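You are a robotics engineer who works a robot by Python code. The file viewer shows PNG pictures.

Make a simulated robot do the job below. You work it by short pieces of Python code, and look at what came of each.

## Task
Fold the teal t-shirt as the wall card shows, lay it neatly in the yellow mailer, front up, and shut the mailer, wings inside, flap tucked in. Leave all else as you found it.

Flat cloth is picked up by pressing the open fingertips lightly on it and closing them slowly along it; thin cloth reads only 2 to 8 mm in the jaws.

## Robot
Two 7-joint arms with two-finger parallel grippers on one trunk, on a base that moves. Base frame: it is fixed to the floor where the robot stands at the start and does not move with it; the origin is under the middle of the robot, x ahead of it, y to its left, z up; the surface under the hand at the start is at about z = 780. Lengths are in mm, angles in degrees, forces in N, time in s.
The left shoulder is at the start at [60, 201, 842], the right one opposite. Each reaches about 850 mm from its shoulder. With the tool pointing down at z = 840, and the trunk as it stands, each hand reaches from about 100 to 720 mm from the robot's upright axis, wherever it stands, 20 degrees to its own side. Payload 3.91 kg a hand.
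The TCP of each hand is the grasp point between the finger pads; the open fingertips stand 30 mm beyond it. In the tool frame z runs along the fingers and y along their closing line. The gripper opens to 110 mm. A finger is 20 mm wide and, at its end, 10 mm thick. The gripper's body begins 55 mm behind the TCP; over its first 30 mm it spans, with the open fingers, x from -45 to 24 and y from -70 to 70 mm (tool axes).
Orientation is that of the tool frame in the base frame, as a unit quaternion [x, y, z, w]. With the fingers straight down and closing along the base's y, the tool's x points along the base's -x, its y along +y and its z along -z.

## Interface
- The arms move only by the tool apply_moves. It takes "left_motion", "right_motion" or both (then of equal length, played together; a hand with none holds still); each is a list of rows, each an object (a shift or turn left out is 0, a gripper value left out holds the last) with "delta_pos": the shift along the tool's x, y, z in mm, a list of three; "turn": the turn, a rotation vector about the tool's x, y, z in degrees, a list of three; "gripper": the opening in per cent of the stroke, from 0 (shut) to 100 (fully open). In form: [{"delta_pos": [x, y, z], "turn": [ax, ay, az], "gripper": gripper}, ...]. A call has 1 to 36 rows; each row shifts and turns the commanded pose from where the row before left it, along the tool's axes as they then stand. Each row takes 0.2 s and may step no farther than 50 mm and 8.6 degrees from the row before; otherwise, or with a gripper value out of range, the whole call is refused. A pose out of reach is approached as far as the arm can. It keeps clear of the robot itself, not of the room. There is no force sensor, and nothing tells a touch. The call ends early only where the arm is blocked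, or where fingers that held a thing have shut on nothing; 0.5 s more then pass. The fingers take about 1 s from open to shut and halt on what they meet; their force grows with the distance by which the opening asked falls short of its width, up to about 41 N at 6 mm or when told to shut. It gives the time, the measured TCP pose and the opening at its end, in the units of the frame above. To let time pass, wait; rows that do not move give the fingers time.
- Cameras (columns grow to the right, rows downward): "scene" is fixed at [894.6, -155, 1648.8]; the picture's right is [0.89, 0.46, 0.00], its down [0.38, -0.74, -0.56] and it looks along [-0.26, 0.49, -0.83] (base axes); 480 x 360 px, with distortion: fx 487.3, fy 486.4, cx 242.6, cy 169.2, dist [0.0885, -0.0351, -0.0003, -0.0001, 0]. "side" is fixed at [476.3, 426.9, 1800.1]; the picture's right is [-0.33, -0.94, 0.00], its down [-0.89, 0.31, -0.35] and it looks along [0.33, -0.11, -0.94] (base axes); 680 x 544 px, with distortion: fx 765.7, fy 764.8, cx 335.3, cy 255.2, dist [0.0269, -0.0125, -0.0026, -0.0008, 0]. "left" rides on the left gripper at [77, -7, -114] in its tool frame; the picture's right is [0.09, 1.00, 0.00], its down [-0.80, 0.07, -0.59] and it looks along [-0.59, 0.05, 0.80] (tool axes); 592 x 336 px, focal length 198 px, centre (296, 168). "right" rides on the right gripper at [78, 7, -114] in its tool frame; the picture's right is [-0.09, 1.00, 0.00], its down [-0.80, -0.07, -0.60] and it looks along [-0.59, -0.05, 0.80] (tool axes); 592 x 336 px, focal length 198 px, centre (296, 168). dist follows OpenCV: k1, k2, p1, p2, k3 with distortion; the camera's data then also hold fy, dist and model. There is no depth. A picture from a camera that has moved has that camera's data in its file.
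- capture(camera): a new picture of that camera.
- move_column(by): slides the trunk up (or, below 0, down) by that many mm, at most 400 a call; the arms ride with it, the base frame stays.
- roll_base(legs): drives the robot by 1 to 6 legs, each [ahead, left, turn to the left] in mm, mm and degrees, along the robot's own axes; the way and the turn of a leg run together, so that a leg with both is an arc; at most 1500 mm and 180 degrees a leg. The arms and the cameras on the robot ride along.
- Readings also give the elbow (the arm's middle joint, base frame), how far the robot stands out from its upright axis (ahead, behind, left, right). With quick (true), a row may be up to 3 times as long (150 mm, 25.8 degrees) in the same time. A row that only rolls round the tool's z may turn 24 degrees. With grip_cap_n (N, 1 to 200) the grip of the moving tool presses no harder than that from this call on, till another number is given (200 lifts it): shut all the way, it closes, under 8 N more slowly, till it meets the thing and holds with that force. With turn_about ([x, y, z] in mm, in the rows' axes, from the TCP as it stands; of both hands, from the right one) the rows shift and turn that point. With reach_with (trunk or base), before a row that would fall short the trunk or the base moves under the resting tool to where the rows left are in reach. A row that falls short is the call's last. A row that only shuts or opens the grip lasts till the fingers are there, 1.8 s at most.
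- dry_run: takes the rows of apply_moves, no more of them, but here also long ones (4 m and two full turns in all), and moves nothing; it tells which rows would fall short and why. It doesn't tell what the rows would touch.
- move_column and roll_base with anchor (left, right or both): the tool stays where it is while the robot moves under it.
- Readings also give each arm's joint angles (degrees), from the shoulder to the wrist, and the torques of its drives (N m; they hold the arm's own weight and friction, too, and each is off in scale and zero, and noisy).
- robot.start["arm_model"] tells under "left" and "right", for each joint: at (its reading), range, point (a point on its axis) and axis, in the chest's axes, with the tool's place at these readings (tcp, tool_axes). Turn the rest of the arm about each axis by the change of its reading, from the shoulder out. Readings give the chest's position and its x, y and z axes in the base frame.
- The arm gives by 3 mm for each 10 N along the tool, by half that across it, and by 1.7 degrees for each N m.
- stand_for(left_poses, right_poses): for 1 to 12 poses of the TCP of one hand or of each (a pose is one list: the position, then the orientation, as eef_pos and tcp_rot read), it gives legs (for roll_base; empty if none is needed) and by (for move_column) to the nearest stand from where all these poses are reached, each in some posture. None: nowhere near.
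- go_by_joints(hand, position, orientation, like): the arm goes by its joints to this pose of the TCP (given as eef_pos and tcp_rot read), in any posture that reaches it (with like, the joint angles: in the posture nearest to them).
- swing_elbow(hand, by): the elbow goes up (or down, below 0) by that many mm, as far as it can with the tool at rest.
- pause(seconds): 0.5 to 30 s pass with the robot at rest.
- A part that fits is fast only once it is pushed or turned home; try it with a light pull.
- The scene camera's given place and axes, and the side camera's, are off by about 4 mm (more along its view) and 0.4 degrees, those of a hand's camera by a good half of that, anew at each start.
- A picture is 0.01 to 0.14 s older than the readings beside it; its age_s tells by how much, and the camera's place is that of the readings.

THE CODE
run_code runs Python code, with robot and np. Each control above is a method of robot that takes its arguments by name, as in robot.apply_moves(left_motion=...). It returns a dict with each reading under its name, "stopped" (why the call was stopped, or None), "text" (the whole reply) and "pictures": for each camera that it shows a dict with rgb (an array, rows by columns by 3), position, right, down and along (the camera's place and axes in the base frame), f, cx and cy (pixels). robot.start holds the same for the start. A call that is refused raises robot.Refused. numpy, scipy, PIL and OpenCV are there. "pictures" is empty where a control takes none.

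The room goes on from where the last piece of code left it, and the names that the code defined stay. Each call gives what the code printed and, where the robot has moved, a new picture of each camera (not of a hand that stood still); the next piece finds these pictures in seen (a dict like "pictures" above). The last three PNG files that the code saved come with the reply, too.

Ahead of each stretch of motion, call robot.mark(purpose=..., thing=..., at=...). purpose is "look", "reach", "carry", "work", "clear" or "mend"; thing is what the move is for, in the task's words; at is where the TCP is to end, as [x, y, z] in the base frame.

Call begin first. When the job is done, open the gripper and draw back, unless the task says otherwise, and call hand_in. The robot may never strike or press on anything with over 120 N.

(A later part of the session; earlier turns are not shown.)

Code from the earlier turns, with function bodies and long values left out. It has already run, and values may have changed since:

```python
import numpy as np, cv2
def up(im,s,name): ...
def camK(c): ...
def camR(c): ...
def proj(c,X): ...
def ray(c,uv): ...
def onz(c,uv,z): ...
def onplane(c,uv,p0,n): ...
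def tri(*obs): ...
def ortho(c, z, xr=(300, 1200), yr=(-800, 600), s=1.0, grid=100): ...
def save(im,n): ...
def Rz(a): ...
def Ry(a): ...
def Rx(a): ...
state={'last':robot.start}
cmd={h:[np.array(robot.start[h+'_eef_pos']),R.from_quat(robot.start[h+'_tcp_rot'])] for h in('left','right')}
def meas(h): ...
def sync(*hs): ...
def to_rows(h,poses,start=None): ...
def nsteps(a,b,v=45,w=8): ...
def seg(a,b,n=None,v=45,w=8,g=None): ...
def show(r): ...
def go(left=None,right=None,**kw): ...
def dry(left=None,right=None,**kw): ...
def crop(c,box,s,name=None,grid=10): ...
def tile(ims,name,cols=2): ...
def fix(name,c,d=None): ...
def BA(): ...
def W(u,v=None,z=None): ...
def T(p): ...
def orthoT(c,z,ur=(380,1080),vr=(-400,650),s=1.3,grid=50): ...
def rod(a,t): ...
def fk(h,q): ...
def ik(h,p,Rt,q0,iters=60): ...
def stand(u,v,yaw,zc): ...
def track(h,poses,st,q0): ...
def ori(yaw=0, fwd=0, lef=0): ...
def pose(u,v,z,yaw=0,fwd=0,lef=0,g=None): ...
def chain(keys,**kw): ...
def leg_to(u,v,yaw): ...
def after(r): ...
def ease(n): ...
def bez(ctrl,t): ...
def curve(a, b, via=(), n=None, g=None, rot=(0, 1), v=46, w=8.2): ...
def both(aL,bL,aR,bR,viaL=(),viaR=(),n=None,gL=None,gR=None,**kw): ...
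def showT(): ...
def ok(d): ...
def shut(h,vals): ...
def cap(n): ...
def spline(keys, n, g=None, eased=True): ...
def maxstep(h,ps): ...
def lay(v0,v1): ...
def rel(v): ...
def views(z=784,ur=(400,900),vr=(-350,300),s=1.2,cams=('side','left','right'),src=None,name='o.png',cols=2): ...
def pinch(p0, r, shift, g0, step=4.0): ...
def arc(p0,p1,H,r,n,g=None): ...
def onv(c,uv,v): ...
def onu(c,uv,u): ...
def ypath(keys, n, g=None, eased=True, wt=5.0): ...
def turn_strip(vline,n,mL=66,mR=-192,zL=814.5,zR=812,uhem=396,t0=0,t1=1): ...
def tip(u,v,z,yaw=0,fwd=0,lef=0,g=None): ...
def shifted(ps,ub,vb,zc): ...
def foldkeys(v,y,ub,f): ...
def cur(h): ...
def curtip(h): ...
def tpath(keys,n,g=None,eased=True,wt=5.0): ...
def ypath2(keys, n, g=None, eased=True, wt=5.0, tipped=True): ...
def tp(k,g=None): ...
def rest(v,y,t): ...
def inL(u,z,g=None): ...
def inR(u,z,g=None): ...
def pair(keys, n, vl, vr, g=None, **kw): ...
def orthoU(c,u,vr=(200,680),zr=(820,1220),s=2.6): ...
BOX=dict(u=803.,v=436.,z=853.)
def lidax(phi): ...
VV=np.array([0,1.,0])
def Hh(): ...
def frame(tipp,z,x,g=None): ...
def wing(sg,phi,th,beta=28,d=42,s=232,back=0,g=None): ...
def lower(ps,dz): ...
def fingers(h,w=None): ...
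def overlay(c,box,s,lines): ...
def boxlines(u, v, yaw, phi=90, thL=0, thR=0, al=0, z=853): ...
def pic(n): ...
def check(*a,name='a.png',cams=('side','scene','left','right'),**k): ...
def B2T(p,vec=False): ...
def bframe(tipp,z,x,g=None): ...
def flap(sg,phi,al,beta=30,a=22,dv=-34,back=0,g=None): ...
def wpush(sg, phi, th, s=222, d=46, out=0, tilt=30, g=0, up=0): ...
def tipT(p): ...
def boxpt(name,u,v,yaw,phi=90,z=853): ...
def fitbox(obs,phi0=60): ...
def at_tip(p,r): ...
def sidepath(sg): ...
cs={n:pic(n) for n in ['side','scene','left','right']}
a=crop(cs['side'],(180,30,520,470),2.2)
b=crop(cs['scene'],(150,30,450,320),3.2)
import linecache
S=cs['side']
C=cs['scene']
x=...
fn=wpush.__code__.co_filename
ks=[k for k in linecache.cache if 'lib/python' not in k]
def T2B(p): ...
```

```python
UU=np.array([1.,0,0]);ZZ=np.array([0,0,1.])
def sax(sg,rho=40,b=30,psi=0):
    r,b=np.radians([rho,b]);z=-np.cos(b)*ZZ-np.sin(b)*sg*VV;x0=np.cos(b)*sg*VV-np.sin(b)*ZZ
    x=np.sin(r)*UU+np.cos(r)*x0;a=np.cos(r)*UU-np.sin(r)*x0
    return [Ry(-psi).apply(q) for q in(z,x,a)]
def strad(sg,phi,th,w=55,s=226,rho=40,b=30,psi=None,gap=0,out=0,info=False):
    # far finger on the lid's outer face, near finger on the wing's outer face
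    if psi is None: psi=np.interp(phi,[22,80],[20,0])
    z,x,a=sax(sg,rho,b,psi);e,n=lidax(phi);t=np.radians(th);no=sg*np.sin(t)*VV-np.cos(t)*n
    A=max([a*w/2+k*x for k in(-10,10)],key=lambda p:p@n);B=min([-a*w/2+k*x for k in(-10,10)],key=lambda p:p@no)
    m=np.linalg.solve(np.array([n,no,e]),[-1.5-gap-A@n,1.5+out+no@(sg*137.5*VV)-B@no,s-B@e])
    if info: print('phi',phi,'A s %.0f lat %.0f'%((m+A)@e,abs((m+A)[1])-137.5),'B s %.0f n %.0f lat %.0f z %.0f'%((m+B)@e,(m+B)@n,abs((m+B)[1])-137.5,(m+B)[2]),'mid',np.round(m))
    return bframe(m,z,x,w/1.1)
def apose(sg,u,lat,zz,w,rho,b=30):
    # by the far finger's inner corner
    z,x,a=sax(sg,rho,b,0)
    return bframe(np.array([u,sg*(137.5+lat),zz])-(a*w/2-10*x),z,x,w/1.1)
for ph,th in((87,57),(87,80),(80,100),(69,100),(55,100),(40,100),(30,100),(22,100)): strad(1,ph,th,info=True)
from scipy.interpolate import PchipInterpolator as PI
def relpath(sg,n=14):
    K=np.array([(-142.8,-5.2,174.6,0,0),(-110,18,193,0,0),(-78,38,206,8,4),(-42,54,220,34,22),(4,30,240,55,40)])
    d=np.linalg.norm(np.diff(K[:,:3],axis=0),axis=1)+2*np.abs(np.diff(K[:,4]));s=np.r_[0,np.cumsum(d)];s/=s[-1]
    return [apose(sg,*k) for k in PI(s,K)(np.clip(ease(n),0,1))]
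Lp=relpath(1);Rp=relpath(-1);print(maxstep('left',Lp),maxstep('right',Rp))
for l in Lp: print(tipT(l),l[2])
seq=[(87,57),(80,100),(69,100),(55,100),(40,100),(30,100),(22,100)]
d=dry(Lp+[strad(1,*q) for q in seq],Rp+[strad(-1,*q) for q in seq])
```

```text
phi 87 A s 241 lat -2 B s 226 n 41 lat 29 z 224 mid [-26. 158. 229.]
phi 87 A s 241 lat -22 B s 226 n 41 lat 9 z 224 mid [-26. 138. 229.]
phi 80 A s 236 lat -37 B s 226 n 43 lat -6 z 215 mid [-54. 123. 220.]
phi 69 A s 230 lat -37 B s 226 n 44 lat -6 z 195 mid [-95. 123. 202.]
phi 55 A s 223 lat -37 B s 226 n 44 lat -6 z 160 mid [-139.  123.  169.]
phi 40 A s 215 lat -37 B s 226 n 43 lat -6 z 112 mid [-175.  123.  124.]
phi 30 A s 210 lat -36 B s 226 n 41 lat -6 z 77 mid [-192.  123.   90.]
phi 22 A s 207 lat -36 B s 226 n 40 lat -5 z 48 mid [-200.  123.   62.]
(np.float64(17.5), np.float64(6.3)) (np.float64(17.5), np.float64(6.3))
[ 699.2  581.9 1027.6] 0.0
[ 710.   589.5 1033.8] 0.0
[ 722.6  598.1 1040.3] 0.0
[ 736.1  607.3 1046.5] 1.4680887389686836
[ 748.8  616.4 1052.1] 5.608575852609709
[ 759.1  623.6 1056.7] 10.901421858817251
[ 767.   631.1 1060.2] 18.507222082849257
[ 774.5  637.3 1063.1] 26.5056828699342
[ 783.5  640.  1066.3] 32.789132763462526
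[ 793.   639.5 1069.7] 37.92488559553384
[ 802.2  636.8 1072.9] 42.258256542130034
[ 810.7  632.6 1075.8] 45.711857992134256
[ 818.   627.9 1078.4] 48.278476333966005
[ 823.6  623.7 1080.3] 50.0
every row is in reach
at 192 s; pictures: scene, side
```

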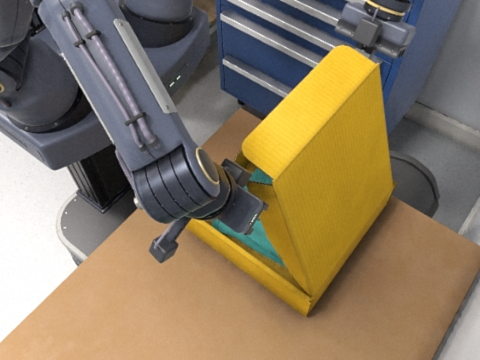

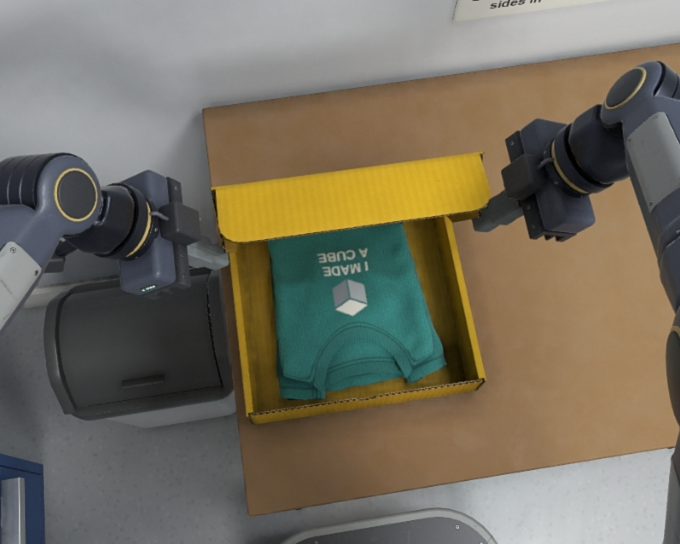

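```python
def kpath(sg,K,n):
    K=np.array(K,float)
    d=np.linalg.norm(np.diff(K[:,:3],axis=0),axis=1)+2*np.abs(np.diff(K[:,4]));s=np.r_[0,np.cumsum(d)];s/=s[-1]
    return [apose(sg,*k) for k in PI(s,K)(np.clip(ease(n),0,1))]
K=[(-142.8,-5.2,174.6,0,0),(-112,17,192,0,0),(-82,38,205,14,8),(-48,54,218,50,30)]
Lp=kpath(1,K,10);Rp=kpath(-1,K,10)
Lp=[l[:2]+(0 if l[2]<11 else l[2],) for l in Lp];Rp=[l[:2]+(0 if l[2]<11 else l[2],) for l in Rp]
print(maxstep('left',Lp),[round(l[2]) for l in Lp])
robot.mark(purpose='mend',thing='yellow mailer: new hold on lid and wings',at=list(strad(1,85,57)[0]))
go(Lp,Rp,grip_cap_n=200);showT();check(BOX['u'],BOX['v'],BOX['yaw'],85,57,57,57)
```

```text
(np.float64(17.0), np.float64(5.3)) [0, 0, 0, 0, 0, 18, 25, 33, 40, 45]
t 194.8 stopped: None | base [254.0, 386.9, -10.3] chest [255.7, 386.9, 1121.0] out [650.0, 290.0, 490.0, 380.0]
  left [ 875.   513.4 1088.3] err [0.7 0.7 1.9] rot err 0.2 w 50.2 J [33.3, 52.0, 56.0, 60.1, -31.4, 83.3, -108.4] T [-6.97, -23.34, 7.58, -4.27, 0.59, -0.3, -0.08] elb [604.0, 740.0, 1266.0]
  right [ 791.5   69.7 1087.5] err [-0.7 -0.9  1.1] rot err 0.3 w 50.2 J [-15.4, 48.0, -45.5, 62.8, 41.7, 84.9, -145.1] T [-6.32, -15.0, -0.35, -5.85, 0.68, 0.19, -0.06] elb [512.0, 120.0, 1357.0]
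   left table axes [ 770.3  660.2 1088.3] tip [ 770.3  645.2 1062.3]
   right table axes [ 766.6  208.8 1087.5] tip [ 766.7  223.8 1061.5]
at 195 s; pictures: scene, right, left, side, a.png
```

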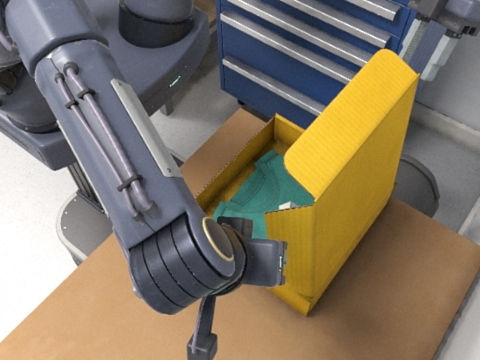

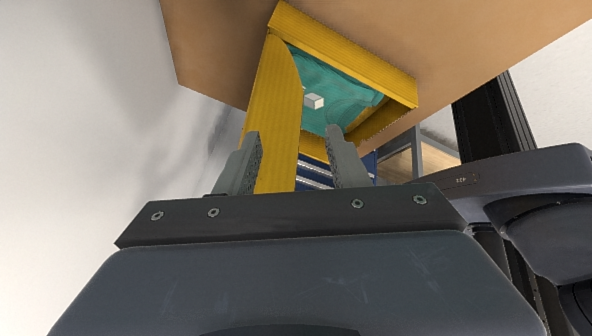

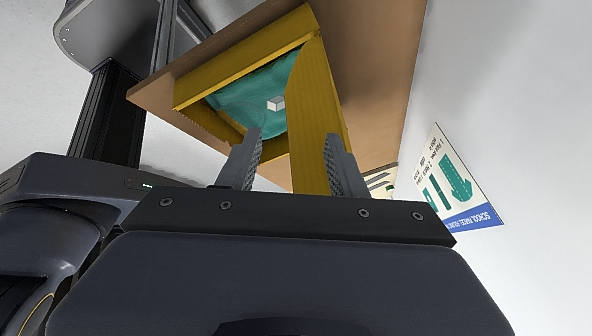

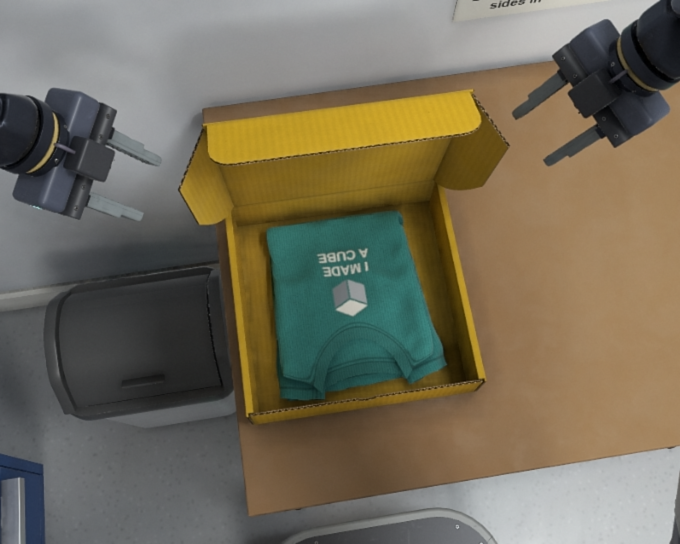

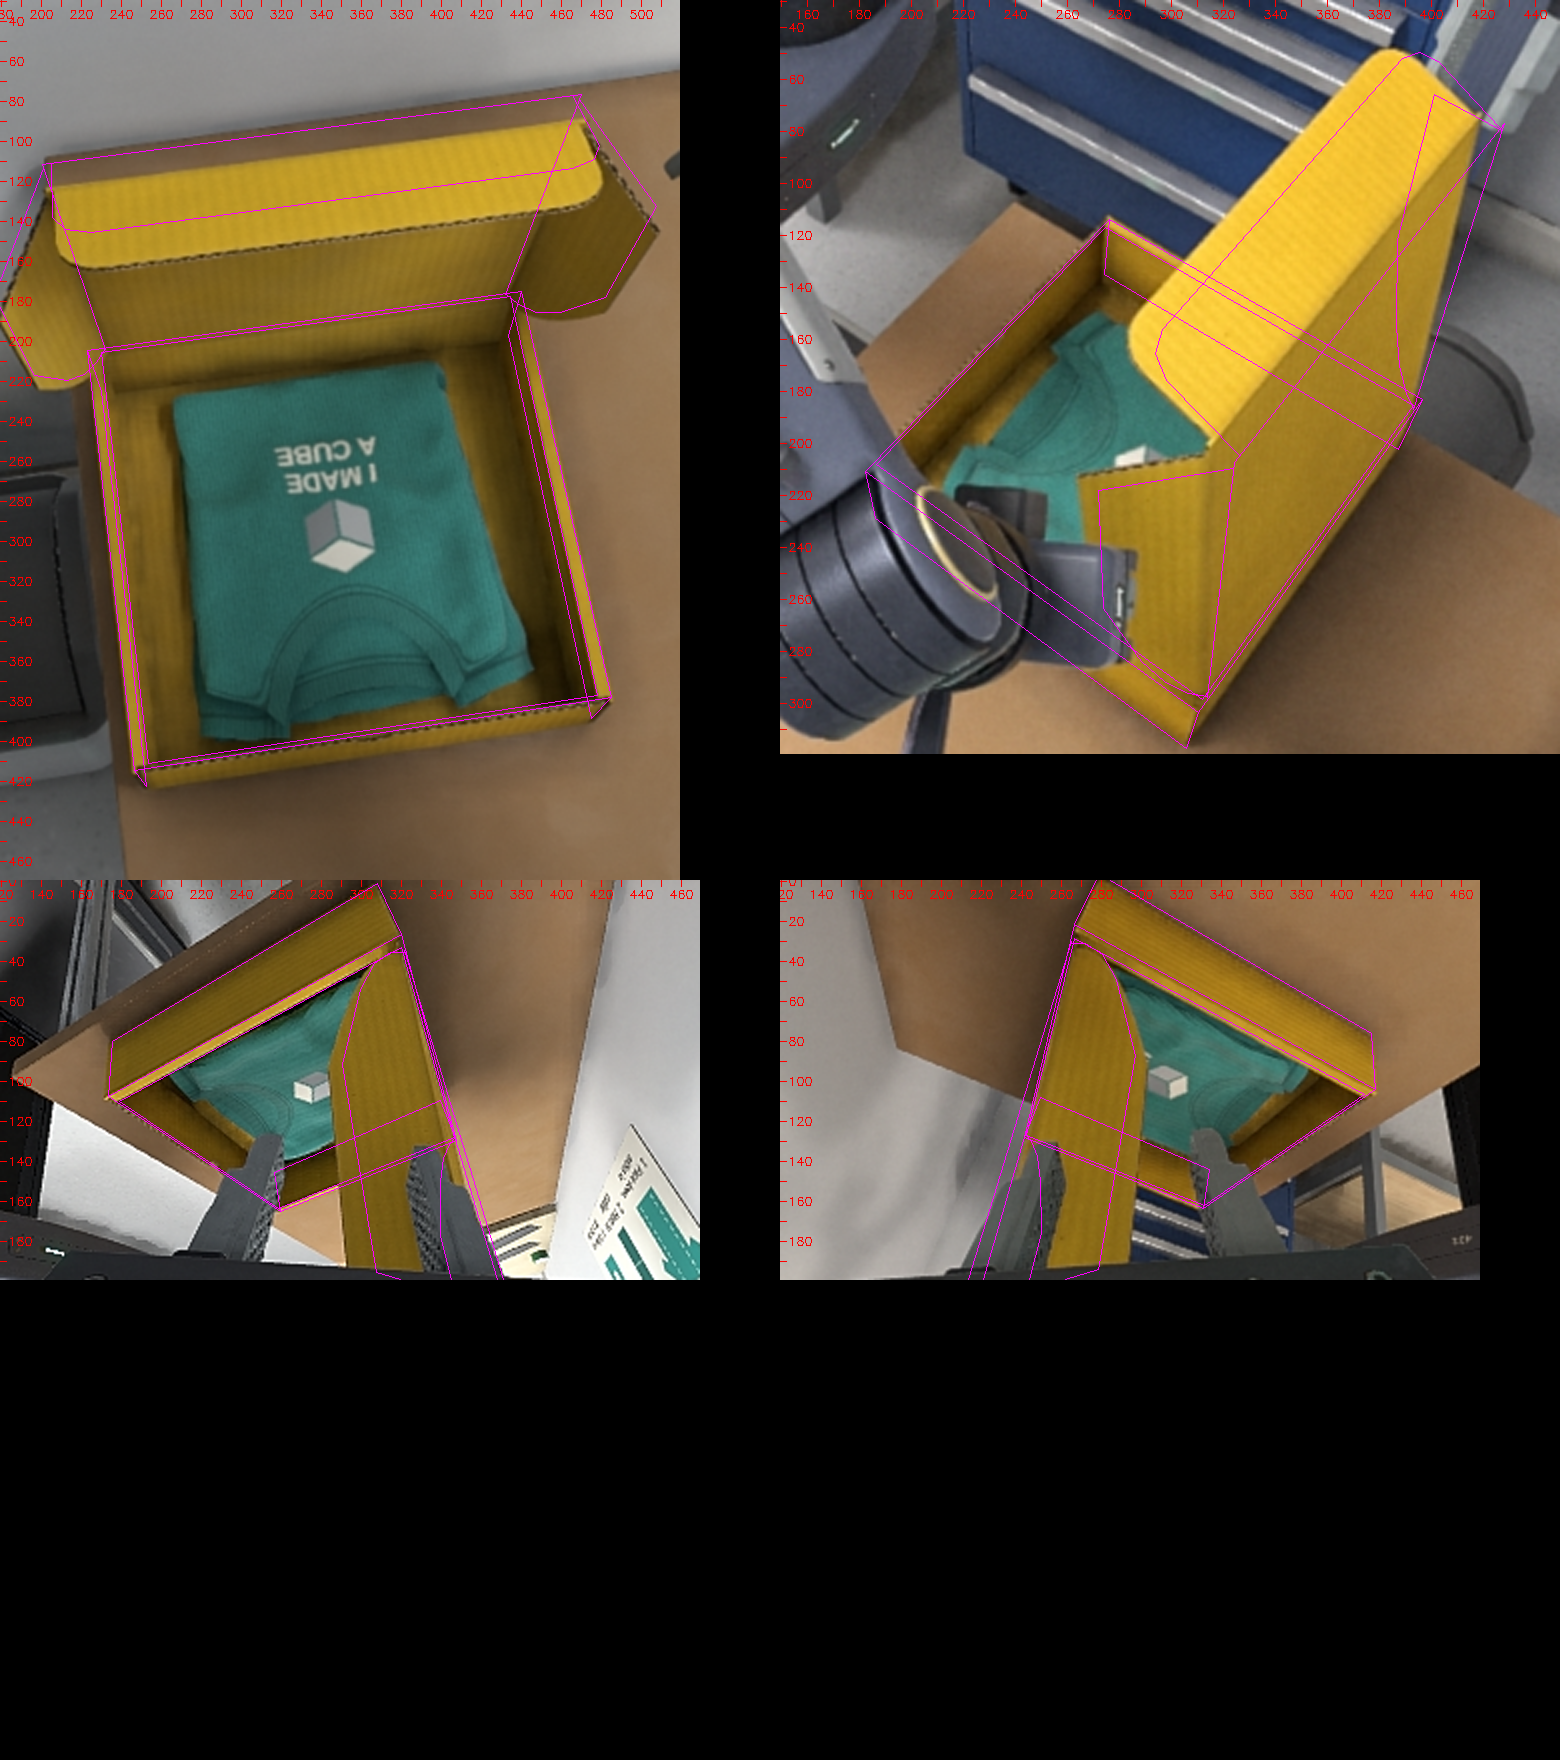

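```python
def engage(sg):
    h='left' if sg>0 else 'right'
    keys=[cmd[h]+[45],apose(sg,-27,38,230,55,38),strad(sg,82.3,57,gap=6),strad(sg,82,80,gap=3),strad(sg,79,100),strad(sg,70,100),strad(sg,60,100)]
    return spline(keys,22,g=50)
Lp=engage(1);Rp=engage(-1);print(maxstep('left',Lp),maxstep('right',Rp))
z,x,a=sax(1)
for l in Lp:
    A=T2B(T(l[0]+l[1].apply([-10,27.5,30])));B=T2B(T(l[0]+l[1].apply([-10,-27.5,30])));e,n=lidax(82.3)
    print('A s %.0f n %.0f lat %.0f | B s %.0f n %.0f lat %.0f'%(A@e,A@n,A[1]-137.5,B@e,B@n,B[1]-137.5))
if ok(dry(Lp,Rp)):
    robot.mark(purpose='work',thing='yellow mailer: wings in, lid down',at=list(strad(1,22,100)[0]))
    go(Lp,Rp);showT();check(BOX['u'],BOX['v'],BOX['yaw'],60,100,100,58)
```

```text
(np.float64(12.6), np.float64(1.9)) (np.float64(12.8), np.float64(1.9))
A s 224 n 12 lat 52 | B s 216 n 61 lat 77
A s 225 n 8 lat 51 | B s 217 n 56 lat 76
A s 227 n 3 lat 48 | B s 218 n 51 lat 75
A s 229 n -1 lat 45 | B s 219 n 45 lat 72
A s 231 n -4 lat 40 | B s 220 n 42 lat 69
A s 233 n -5 lat 33 | B s 222 n 40 lat 62
A s 235 n -6 lat 23 | B s 224 n 39 lat 53
A s 237 n -7 lat 11 | B s 225 n 37 lat 41
A s 238 n -8 lat -1 | B s 226 n 37 lat 29
A s 238 n -7 lat -13 | B s 226 n 38 lat 18
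A s 238 n -2 lat -24 | B s 226 n 42 lat 7
A s 236 n 6 lat -33 | B s 224 n 50 lat -3
A s 235 n 15 lat -37 | B s 222 n 59 lat -7
A s 232 n 26 lat -38 | B s 219 n 69 lat -7
A s 230 n 36 lat -37 | B s 216 n 79 lat -7
A s 227 n 46 lat -37 | B s 212 n 89 lat -6
A s 224 n 54 lat -37 | B s 209 n 97 lat -6
A s 220 n 62 lat -37 | B s 205 n 105 lat -6
A s 217 n 69 lat -37 | B s 201 n 112 lat -6
A s 214 n 75 lat -37 | B s 198 n 118 lat -6
A s 212 n 80 lat -37 | B s 195 n 123 lat -6
A s 209 n 84 lat -37 | B s 192 n 127 lat -6
every row is in reach
t 199.7 stopped: None | base [254.0, 386.9, -10.3] chest [254.9, 387.2, 1121.4] out [580.0, 290.0, 510.0, 300.0]
  left [ 796.8  440.  1063.4] err [0.4 1.6 2.7] rot err 0.6 w 55.5 J [38.4, 45.4, 60.5, 89.8, -35.1, 59.8, -106.4] T [-8.02, -17.29, 9.45, -3.95, 1.18, -1.81, 0.03] elb [573.0, 759.0, 1294.0]
  right [ 744.7  165.8 1063.3] err [-1.4 -2.1  2.6] rot err 0.6 w 55.5 J [-31.4, 38.3, -44.2, 90.8, 41.7, 60.9, -159.1] T [-6.93, -10.23, 2.63, -5.89, 1.59, 0.28, 0.04] elb [454.0, 158.0, 1408.0]
   left table axes [ 706.3  574.1 1063.4] tip [ 709.4  559.4 1037.5]
   right table axes [ 703.6  295.1 1063.3] tip [ 706.8  309.8 1037.4]
at 200 s; pictures: scene, right, left, side, a.png
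```

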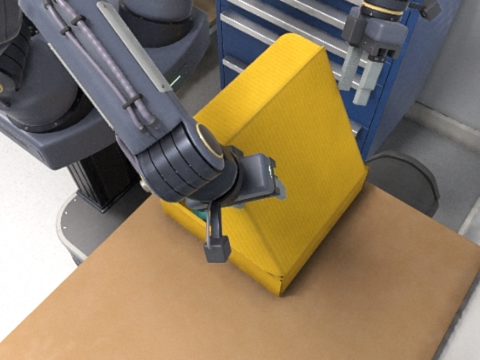

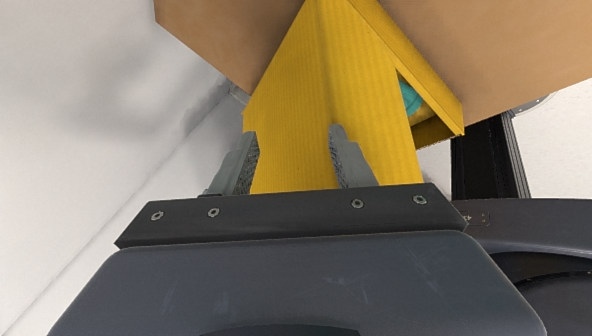

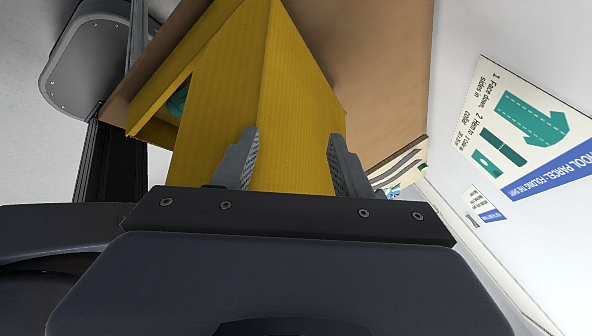

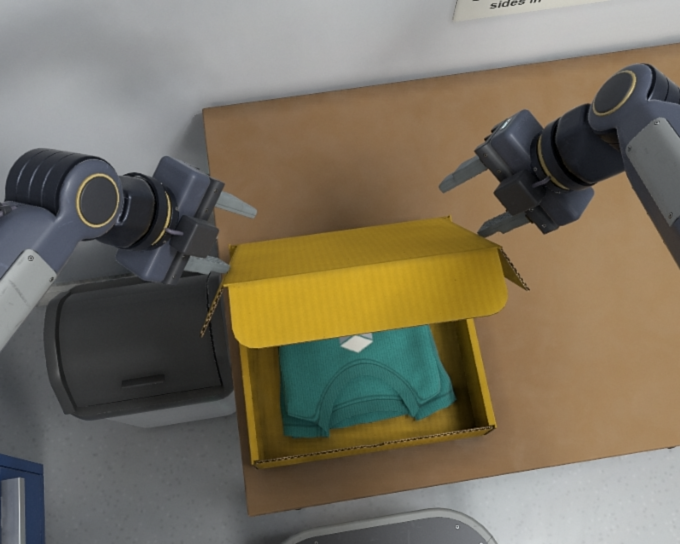

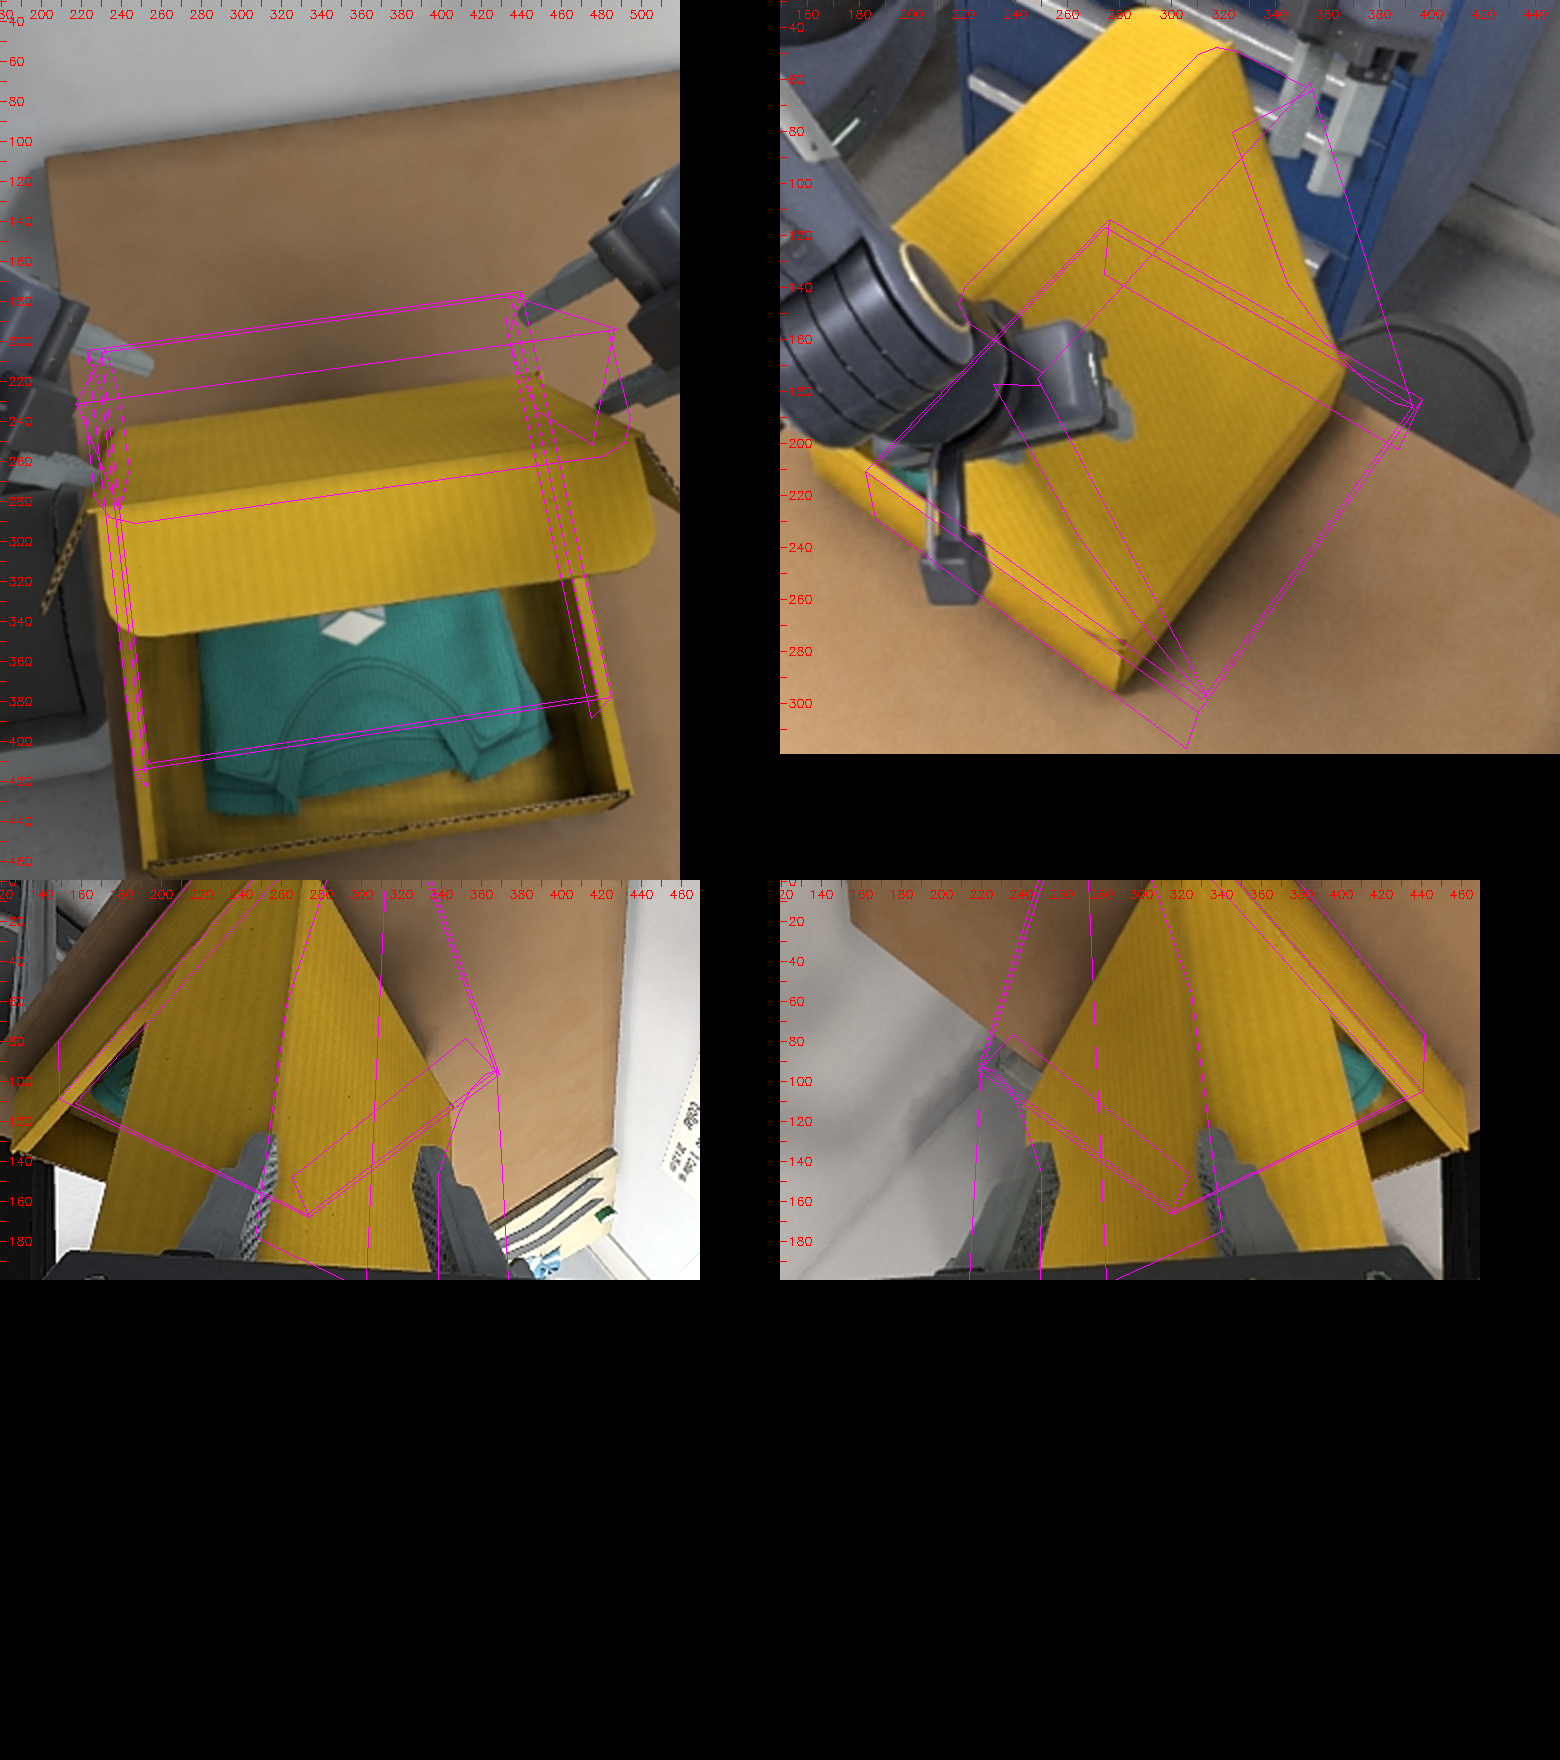

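```python
S=pic('side');C=pic('scene')
x=fitbox([(S,'FL',(253,461.5)),(S,'FR',(496.3,426.3)),(S,'CL',(224,284.8)),(S,'CR',(501.3,245.8)),(C,'CL',(324,46)),(C,'RRb',(280.6,296.3))],63)
def check2(*a,name='a.png',cams=('side','scene','left','right'),**k):
    B=boxlines(*a,**k);boxes={'side':((180,150,560,500),2.3),'scene':((130,20,420,320),2.7),'left':((100,0,490,200),2.2),'right':((100,0,490,200),2.2)}
    ims=[overlay(pic(n),*boxes[n],[[p,q] for l in B for p,q in zip(l[:-1],l[1:])]) for n in cams]
    top=np.hstack([np.pad(i,((0,max(j.shape[0] for j in ims[:2])-i.shape[0]),(0,0),(0,0))) for i in ims[:2]])
    if len(ims)>2:
        bot=np.hstack(ims[2:]);w=max(top.shape[1],bot.shape[1])
        top=np.vstack([np.pad(i,((0,0),(0,w-i.shape[1]),(0,0))) for i in(top,bot)])
    save(top,name)
check2(*x,thL=68,thR=68,al=58)
print([ (j['range']) for j in robot.start['arm_model']['left']['joints']] if 'joints' in robot.start['arm_model']['left'] else robot.start['arm_model']['left'])
```

```text
u 775.1 v 434.0 yaw -0.43 phi 60.4 res [-0.8  1.1 -0.4 -1.2  0.2 -0.3 -0.9 -0.1 -0.9  0.3 -1.9  1.3 -0. ]
{'at': [13.84, 6.89, -4.79, 68.51, -18.54, 97.54, -22.25], 'range': [[-129.0, 129.0], [-84.0, 118.0], [-147.0, 147.0], [2.0, 152.0], [-164.0, 164.0], [-115.0, 115.0], [-172.0, 172.0]], 'point': [[58.9, 145.5, -150.7], [58.7, 200.5, 0.5], [70.3, 237.6, 94.2], [97.6, 324.3, 312.6], [189.2, 361.7, 326.0], [383.9, 441.1, 354.4], [384.0, 441.1, 284.4]], 'axis': [[-0.0015, 0.3419, 0.9398], [-0.2387, 0.9125, -0.3323], [-0.115, -0.3664, -0.9233], [-0.3185, 0.894, -0.3151], [-0.9177, -0.3741, -0.1339], [-0.3775, 0.926, 0.0], [-0.0025, -0.001, 1.0]], 'slides': [False, False, False, False, False, False, False], 'tcp': [384.4, 441.3, 149.4], 'tool_axes': [[-1.0, 0.0013, -0.0025], [0.0013, 1.0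, 0.001], [0.0025, 0.001, -1.0]]}
at 200 s; pictures: a.png
```

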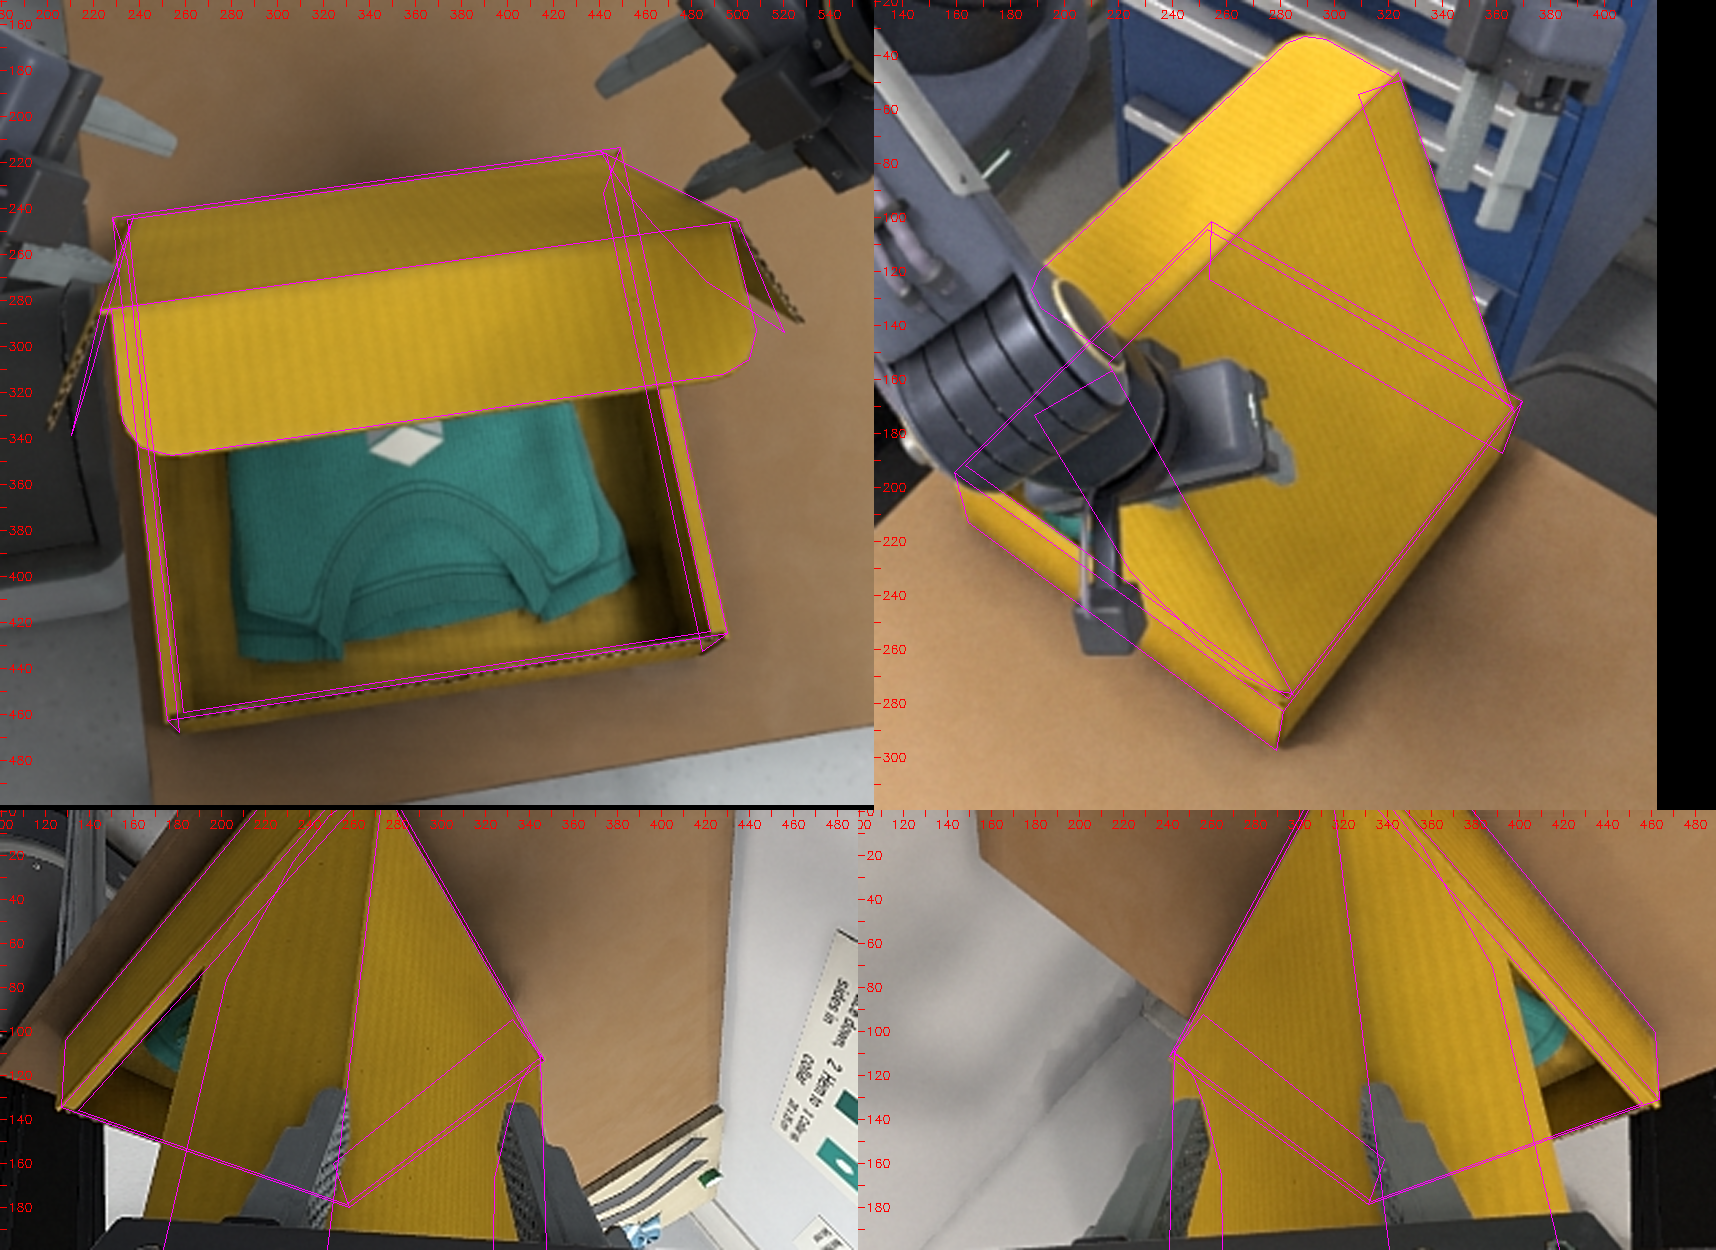

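```python
BOX.update(u=775.3,v=434.0,yaw=-0.43)
def strad2(sg,phi,th,w=95,s=226,rho=35,b=15,psi=None,gap=0,out=0,info=False):
    # far finger A on the lid's back; the wing's edge rests on the near finger B's inner long edge
    if psi is None: psi=np.interp(phi,[25,60,90],[10,-5,-35])
    z,x,a=sax(sg,rho,b,psi);e,n=lidax(phi);t=np.radians(th);Vs=sg*VV
    A=max([a*w/2+k*x for k in(-10,10)],key=lambda p:p@n);B=-a*w/2-10*x
    m=(-1.5-gap-A@n)*n+(s-B@e)*e
    P=np.array([m+B-q*z-k*a for q in np.arange(0,70,.5) for k in(0,10)]);nn=P@n
    ins=(nn>0)&(nn<=64*np.sin(t));need=137.5+nn/np.tan(t)+1.5/np.sin(t)-P@Vs
    i=np.argmax(np.where(ins,need,-1e9));m=m+(need[i]+out)*Vs
    if info:
        al=np.radians(58);pts=[280*e+137.5*Vs,280*e+100*Vs,280*e+67*(np.cos(al)*e+np.sin(al)*n)+120*Vs,250*e+137.5*Vs+64*(np.cos(t)*Vs+np.sin(t)*n)]
        print('phi %d th %d'%(phi,th),'A s %.0f lat %.0f'%((m+A)@e,(m+A)@Vs-137.5),'| B s %.0f n %.0f lat %.0f z %.0f'%((m+B)@e,(m+B)@n,(m+B)@Vs-137.5,(m+B)[2]),'| contact s %.0f n %.0f'%(P[i]@e,nn[i]),'| palm clear',[round(85+(p-m)@z) for p in pts])
    return bframe(m,z,x,w/1.1)
seq=[(73,57,95,226,15,5),(73,70,95,228,15,1),(73,85,95,230,15,0),(72,100,95,233,15,0),(60,100,95,233,15,0),(45,100,95,233,15,0),(35,100,95,233,15,0),(25,100,95,233,15,0)]
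def sq(sg,q,info=False): return strad2(sg,q[0],q[1],w=q[2],s=q[3],b=q[4],gap=q[5],info=info)
for q in seq: sq(1,q,True)
def bpose(sg,u,lat,zz,w,rho,b,psi):
    z,x,a=sax(sg,rho,b,psi);return bframe(np.array([u,sg*(137.5+lat),zz])-(-a*w/2-10*x),z,x,w/1.1)
def corners(sg,p,w=None):
    w=w or p[2]*1.1
    return [T2B(T(p[0]+p[1].apply([-10,k*sg*w/2,30]))) for k in(1,-1)]
wait={sg:strad2(sg,76,57,gap=6,out=9,s=224) for sg in(1,-1)}
print(corners(1,cmd['left']+[50]),corners(-1,cmd['right']+[50]),corners(1,wait[1]))
def release(sg,n=11):
    h='left' if sg>0 else 'right'
    B0=corners(sg,cmd[h]+[50])[1];B1=corners(sg,wait[sg])[1]
    K=np.array([(B0[0],abs(B0[1])-137.5,B0[2],55,40,30,6.9),(B0[0]+6,22,B0[2]+14,80,38,24,-4),(B1[0]+10,37,B1[2]-3,94,36,18,-15),(B1[0],abs(B1[1])-137.5,B1[2],95,35,15,-21)])
    return [bpose(sg,*k) for k in PI([0,.42,.8,1],K)(np.clip(ease(n),0,1))]
Lp=release(1);Rp=release(-1);print(maxstep('left',Lp),maxstep('right',Rp))
for l in Lp:
    A,B=corners(1,l);print('A lat %.0f phi %.1f | B lat %.0f n60 %.0f n73 %.0f'%(A[1]-137.5,np.degrees(np.arctan2(A[2],-A[0])),B[1]-137.5,B@lidax(60.4)[1],B@lidax(73)[1]))
d=dry(Lp+[sq(1,q) for q in seq],Rp+[sq(-1,q) for q in seq])
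```

```text
phi 73 th 57 A s 193 lat -22 | B s 226 n 65 lat 31 z 197 | contact s 243 n 53 | palm clear [14, 24, 22, 59]
phi 73 th 70 A s 195 lat -34 | B s 228 n 69 lat 19 z 198 | contact s 241 n 60 | palm clear [10, 20, 18, 62]
phi 73 th 85 A s 197 lat -49 | B s 230 n 70 lat 4 z 199 | contact s 239 n 64 | palm clear [7, 17, 15, 65]
phi 72 th 100 A s 200 lat -66 | B s 233 n 70 lat -13 z 200 | contact s 244 n 63 | palm clear [5, 15, 13, 67]
phi 60 th 100 A s 200 lat -66 | B s 233 n 70 lat -13 z 167 | contact s 244 n 63 | palm clear [5, 15, 13, 67]
phi 45 th 100 A s 190 lat -63 | B s 233 n 65 lat -10 z 119 | contact s 235 n 63 | palm clear [6, 16, 24, 72]
phi 35 th 100 A s 183 lat -62 | B s 233 n 60 lat -9 z 85 | contact s 233 n 60 | palm clear [9, 19, 33, 77]
phi 25 th 100 A s 177 lat -61 | B s 233 n 55 lat -8 z 49 | contact s 233 n 55 | palm clear [14, 23, 43, 83]
[array([-53.9, 101.1, 196.2]), array([-93.7, 131.6, 173.6])] [array([ -53.6, -100.2,  196.2]), array([ -93.2, -130.9,  173.6])] [array([-38.9, 125.4, 187.1]), array([-116.6,  178. ,  201.8])]
(np.float64(7.2), np.float64(4.0)) (np.float64(7.4), np.float64(4.0))
A lat -34 phi 76.2 | B lat -2 n60 -7 n73 36
A lat -32 phi 78.3 | B lat 4 n60 -10 n73 34
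A lat -28 phi 80.3 | B lat 11 n60 -13 n73 31
A lat -25 phi 82.1 | B lat 17 n60 -15 n73 30
A lat -22 phi 83.7 | B lat 23 n60 -17 n73 29
A lat -20 phi 84.1 | B lat 29 n60 -15 n73 32
A lat -18 phi 83.3 | B lat 33 n60 -11 n73 37
A lat -16 phi 82.0 | B lat 36 n60 -6 n73 43
A lat -14 phi 80.6 | B lat 39 n60 -3 n73 47
A lat -13 phi 79.3 | B lat 40 n60 -0 n73 50
A lat -12 phi 78.2 | B lat 41 n60 2 n73 53
every row is in reach
at 200 s; pictures: scene, side
```

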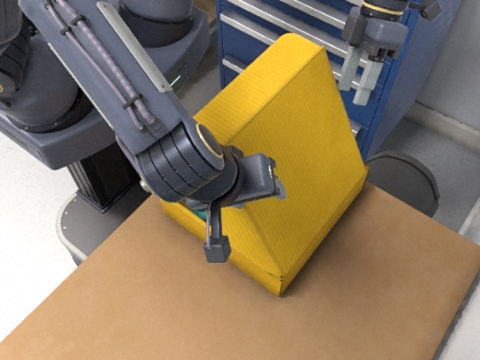

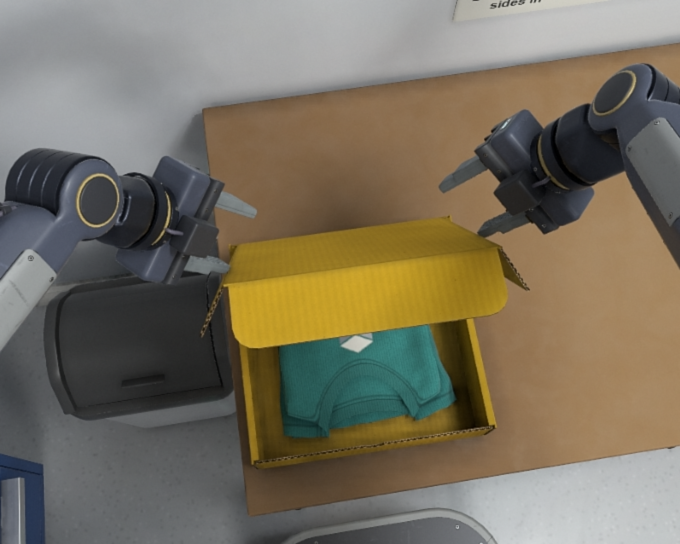

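```python
robot.mark(purpose='mend',thing='yellow mailer: fingers round the wings\' edges',at=list(wait[1][0]))
go(Lp,Rp,grip_cap_n=14);showT();check2(BOX['u'],BOX['v'],BOX['yaw'],76,57,57,58)
```

```text
t 202.6 stopped: None | base [254.0, 386.9, -10.3] chest [256.0, 386.8, 1121.4] out [660.0, 290.0, 440.0, 300.0]
  left [ 810.2  466.2 1072.2] err [1.1 0.3 1.8] rot err 0.4 w 94.2 J [19.7, 53.7, 47.4, 61.4, -33.7, 98.7, -97.4] T [-6.55, -23.2, 6.94, -4.34, 0.47, 0.07, -0.05] elb [628.0, 681.0, 1278.0]
  right [ 746.6  136.5 1071. ] err [-0.7 -0.4  0.6] rot err 0.4 w 94.5 J [-26.6, 54.3, -48.8, 62.9, 29.6, 96.1, -134.1] T [-6.87, -15.27, -0.64, -5.77, 0.45, 0.43, -0.08] elb [526.0, 182.0, 1349.0]
   left table axes [ 714.8  602.3 1072.2] tip [ 704.5  594.5 1045.1]
   right table axes [ 710.6  266.6 1071. ] tip [ 700.3  274.5 1044. ]
at 203 s; pictures: scene, right, left, side, a.png
```

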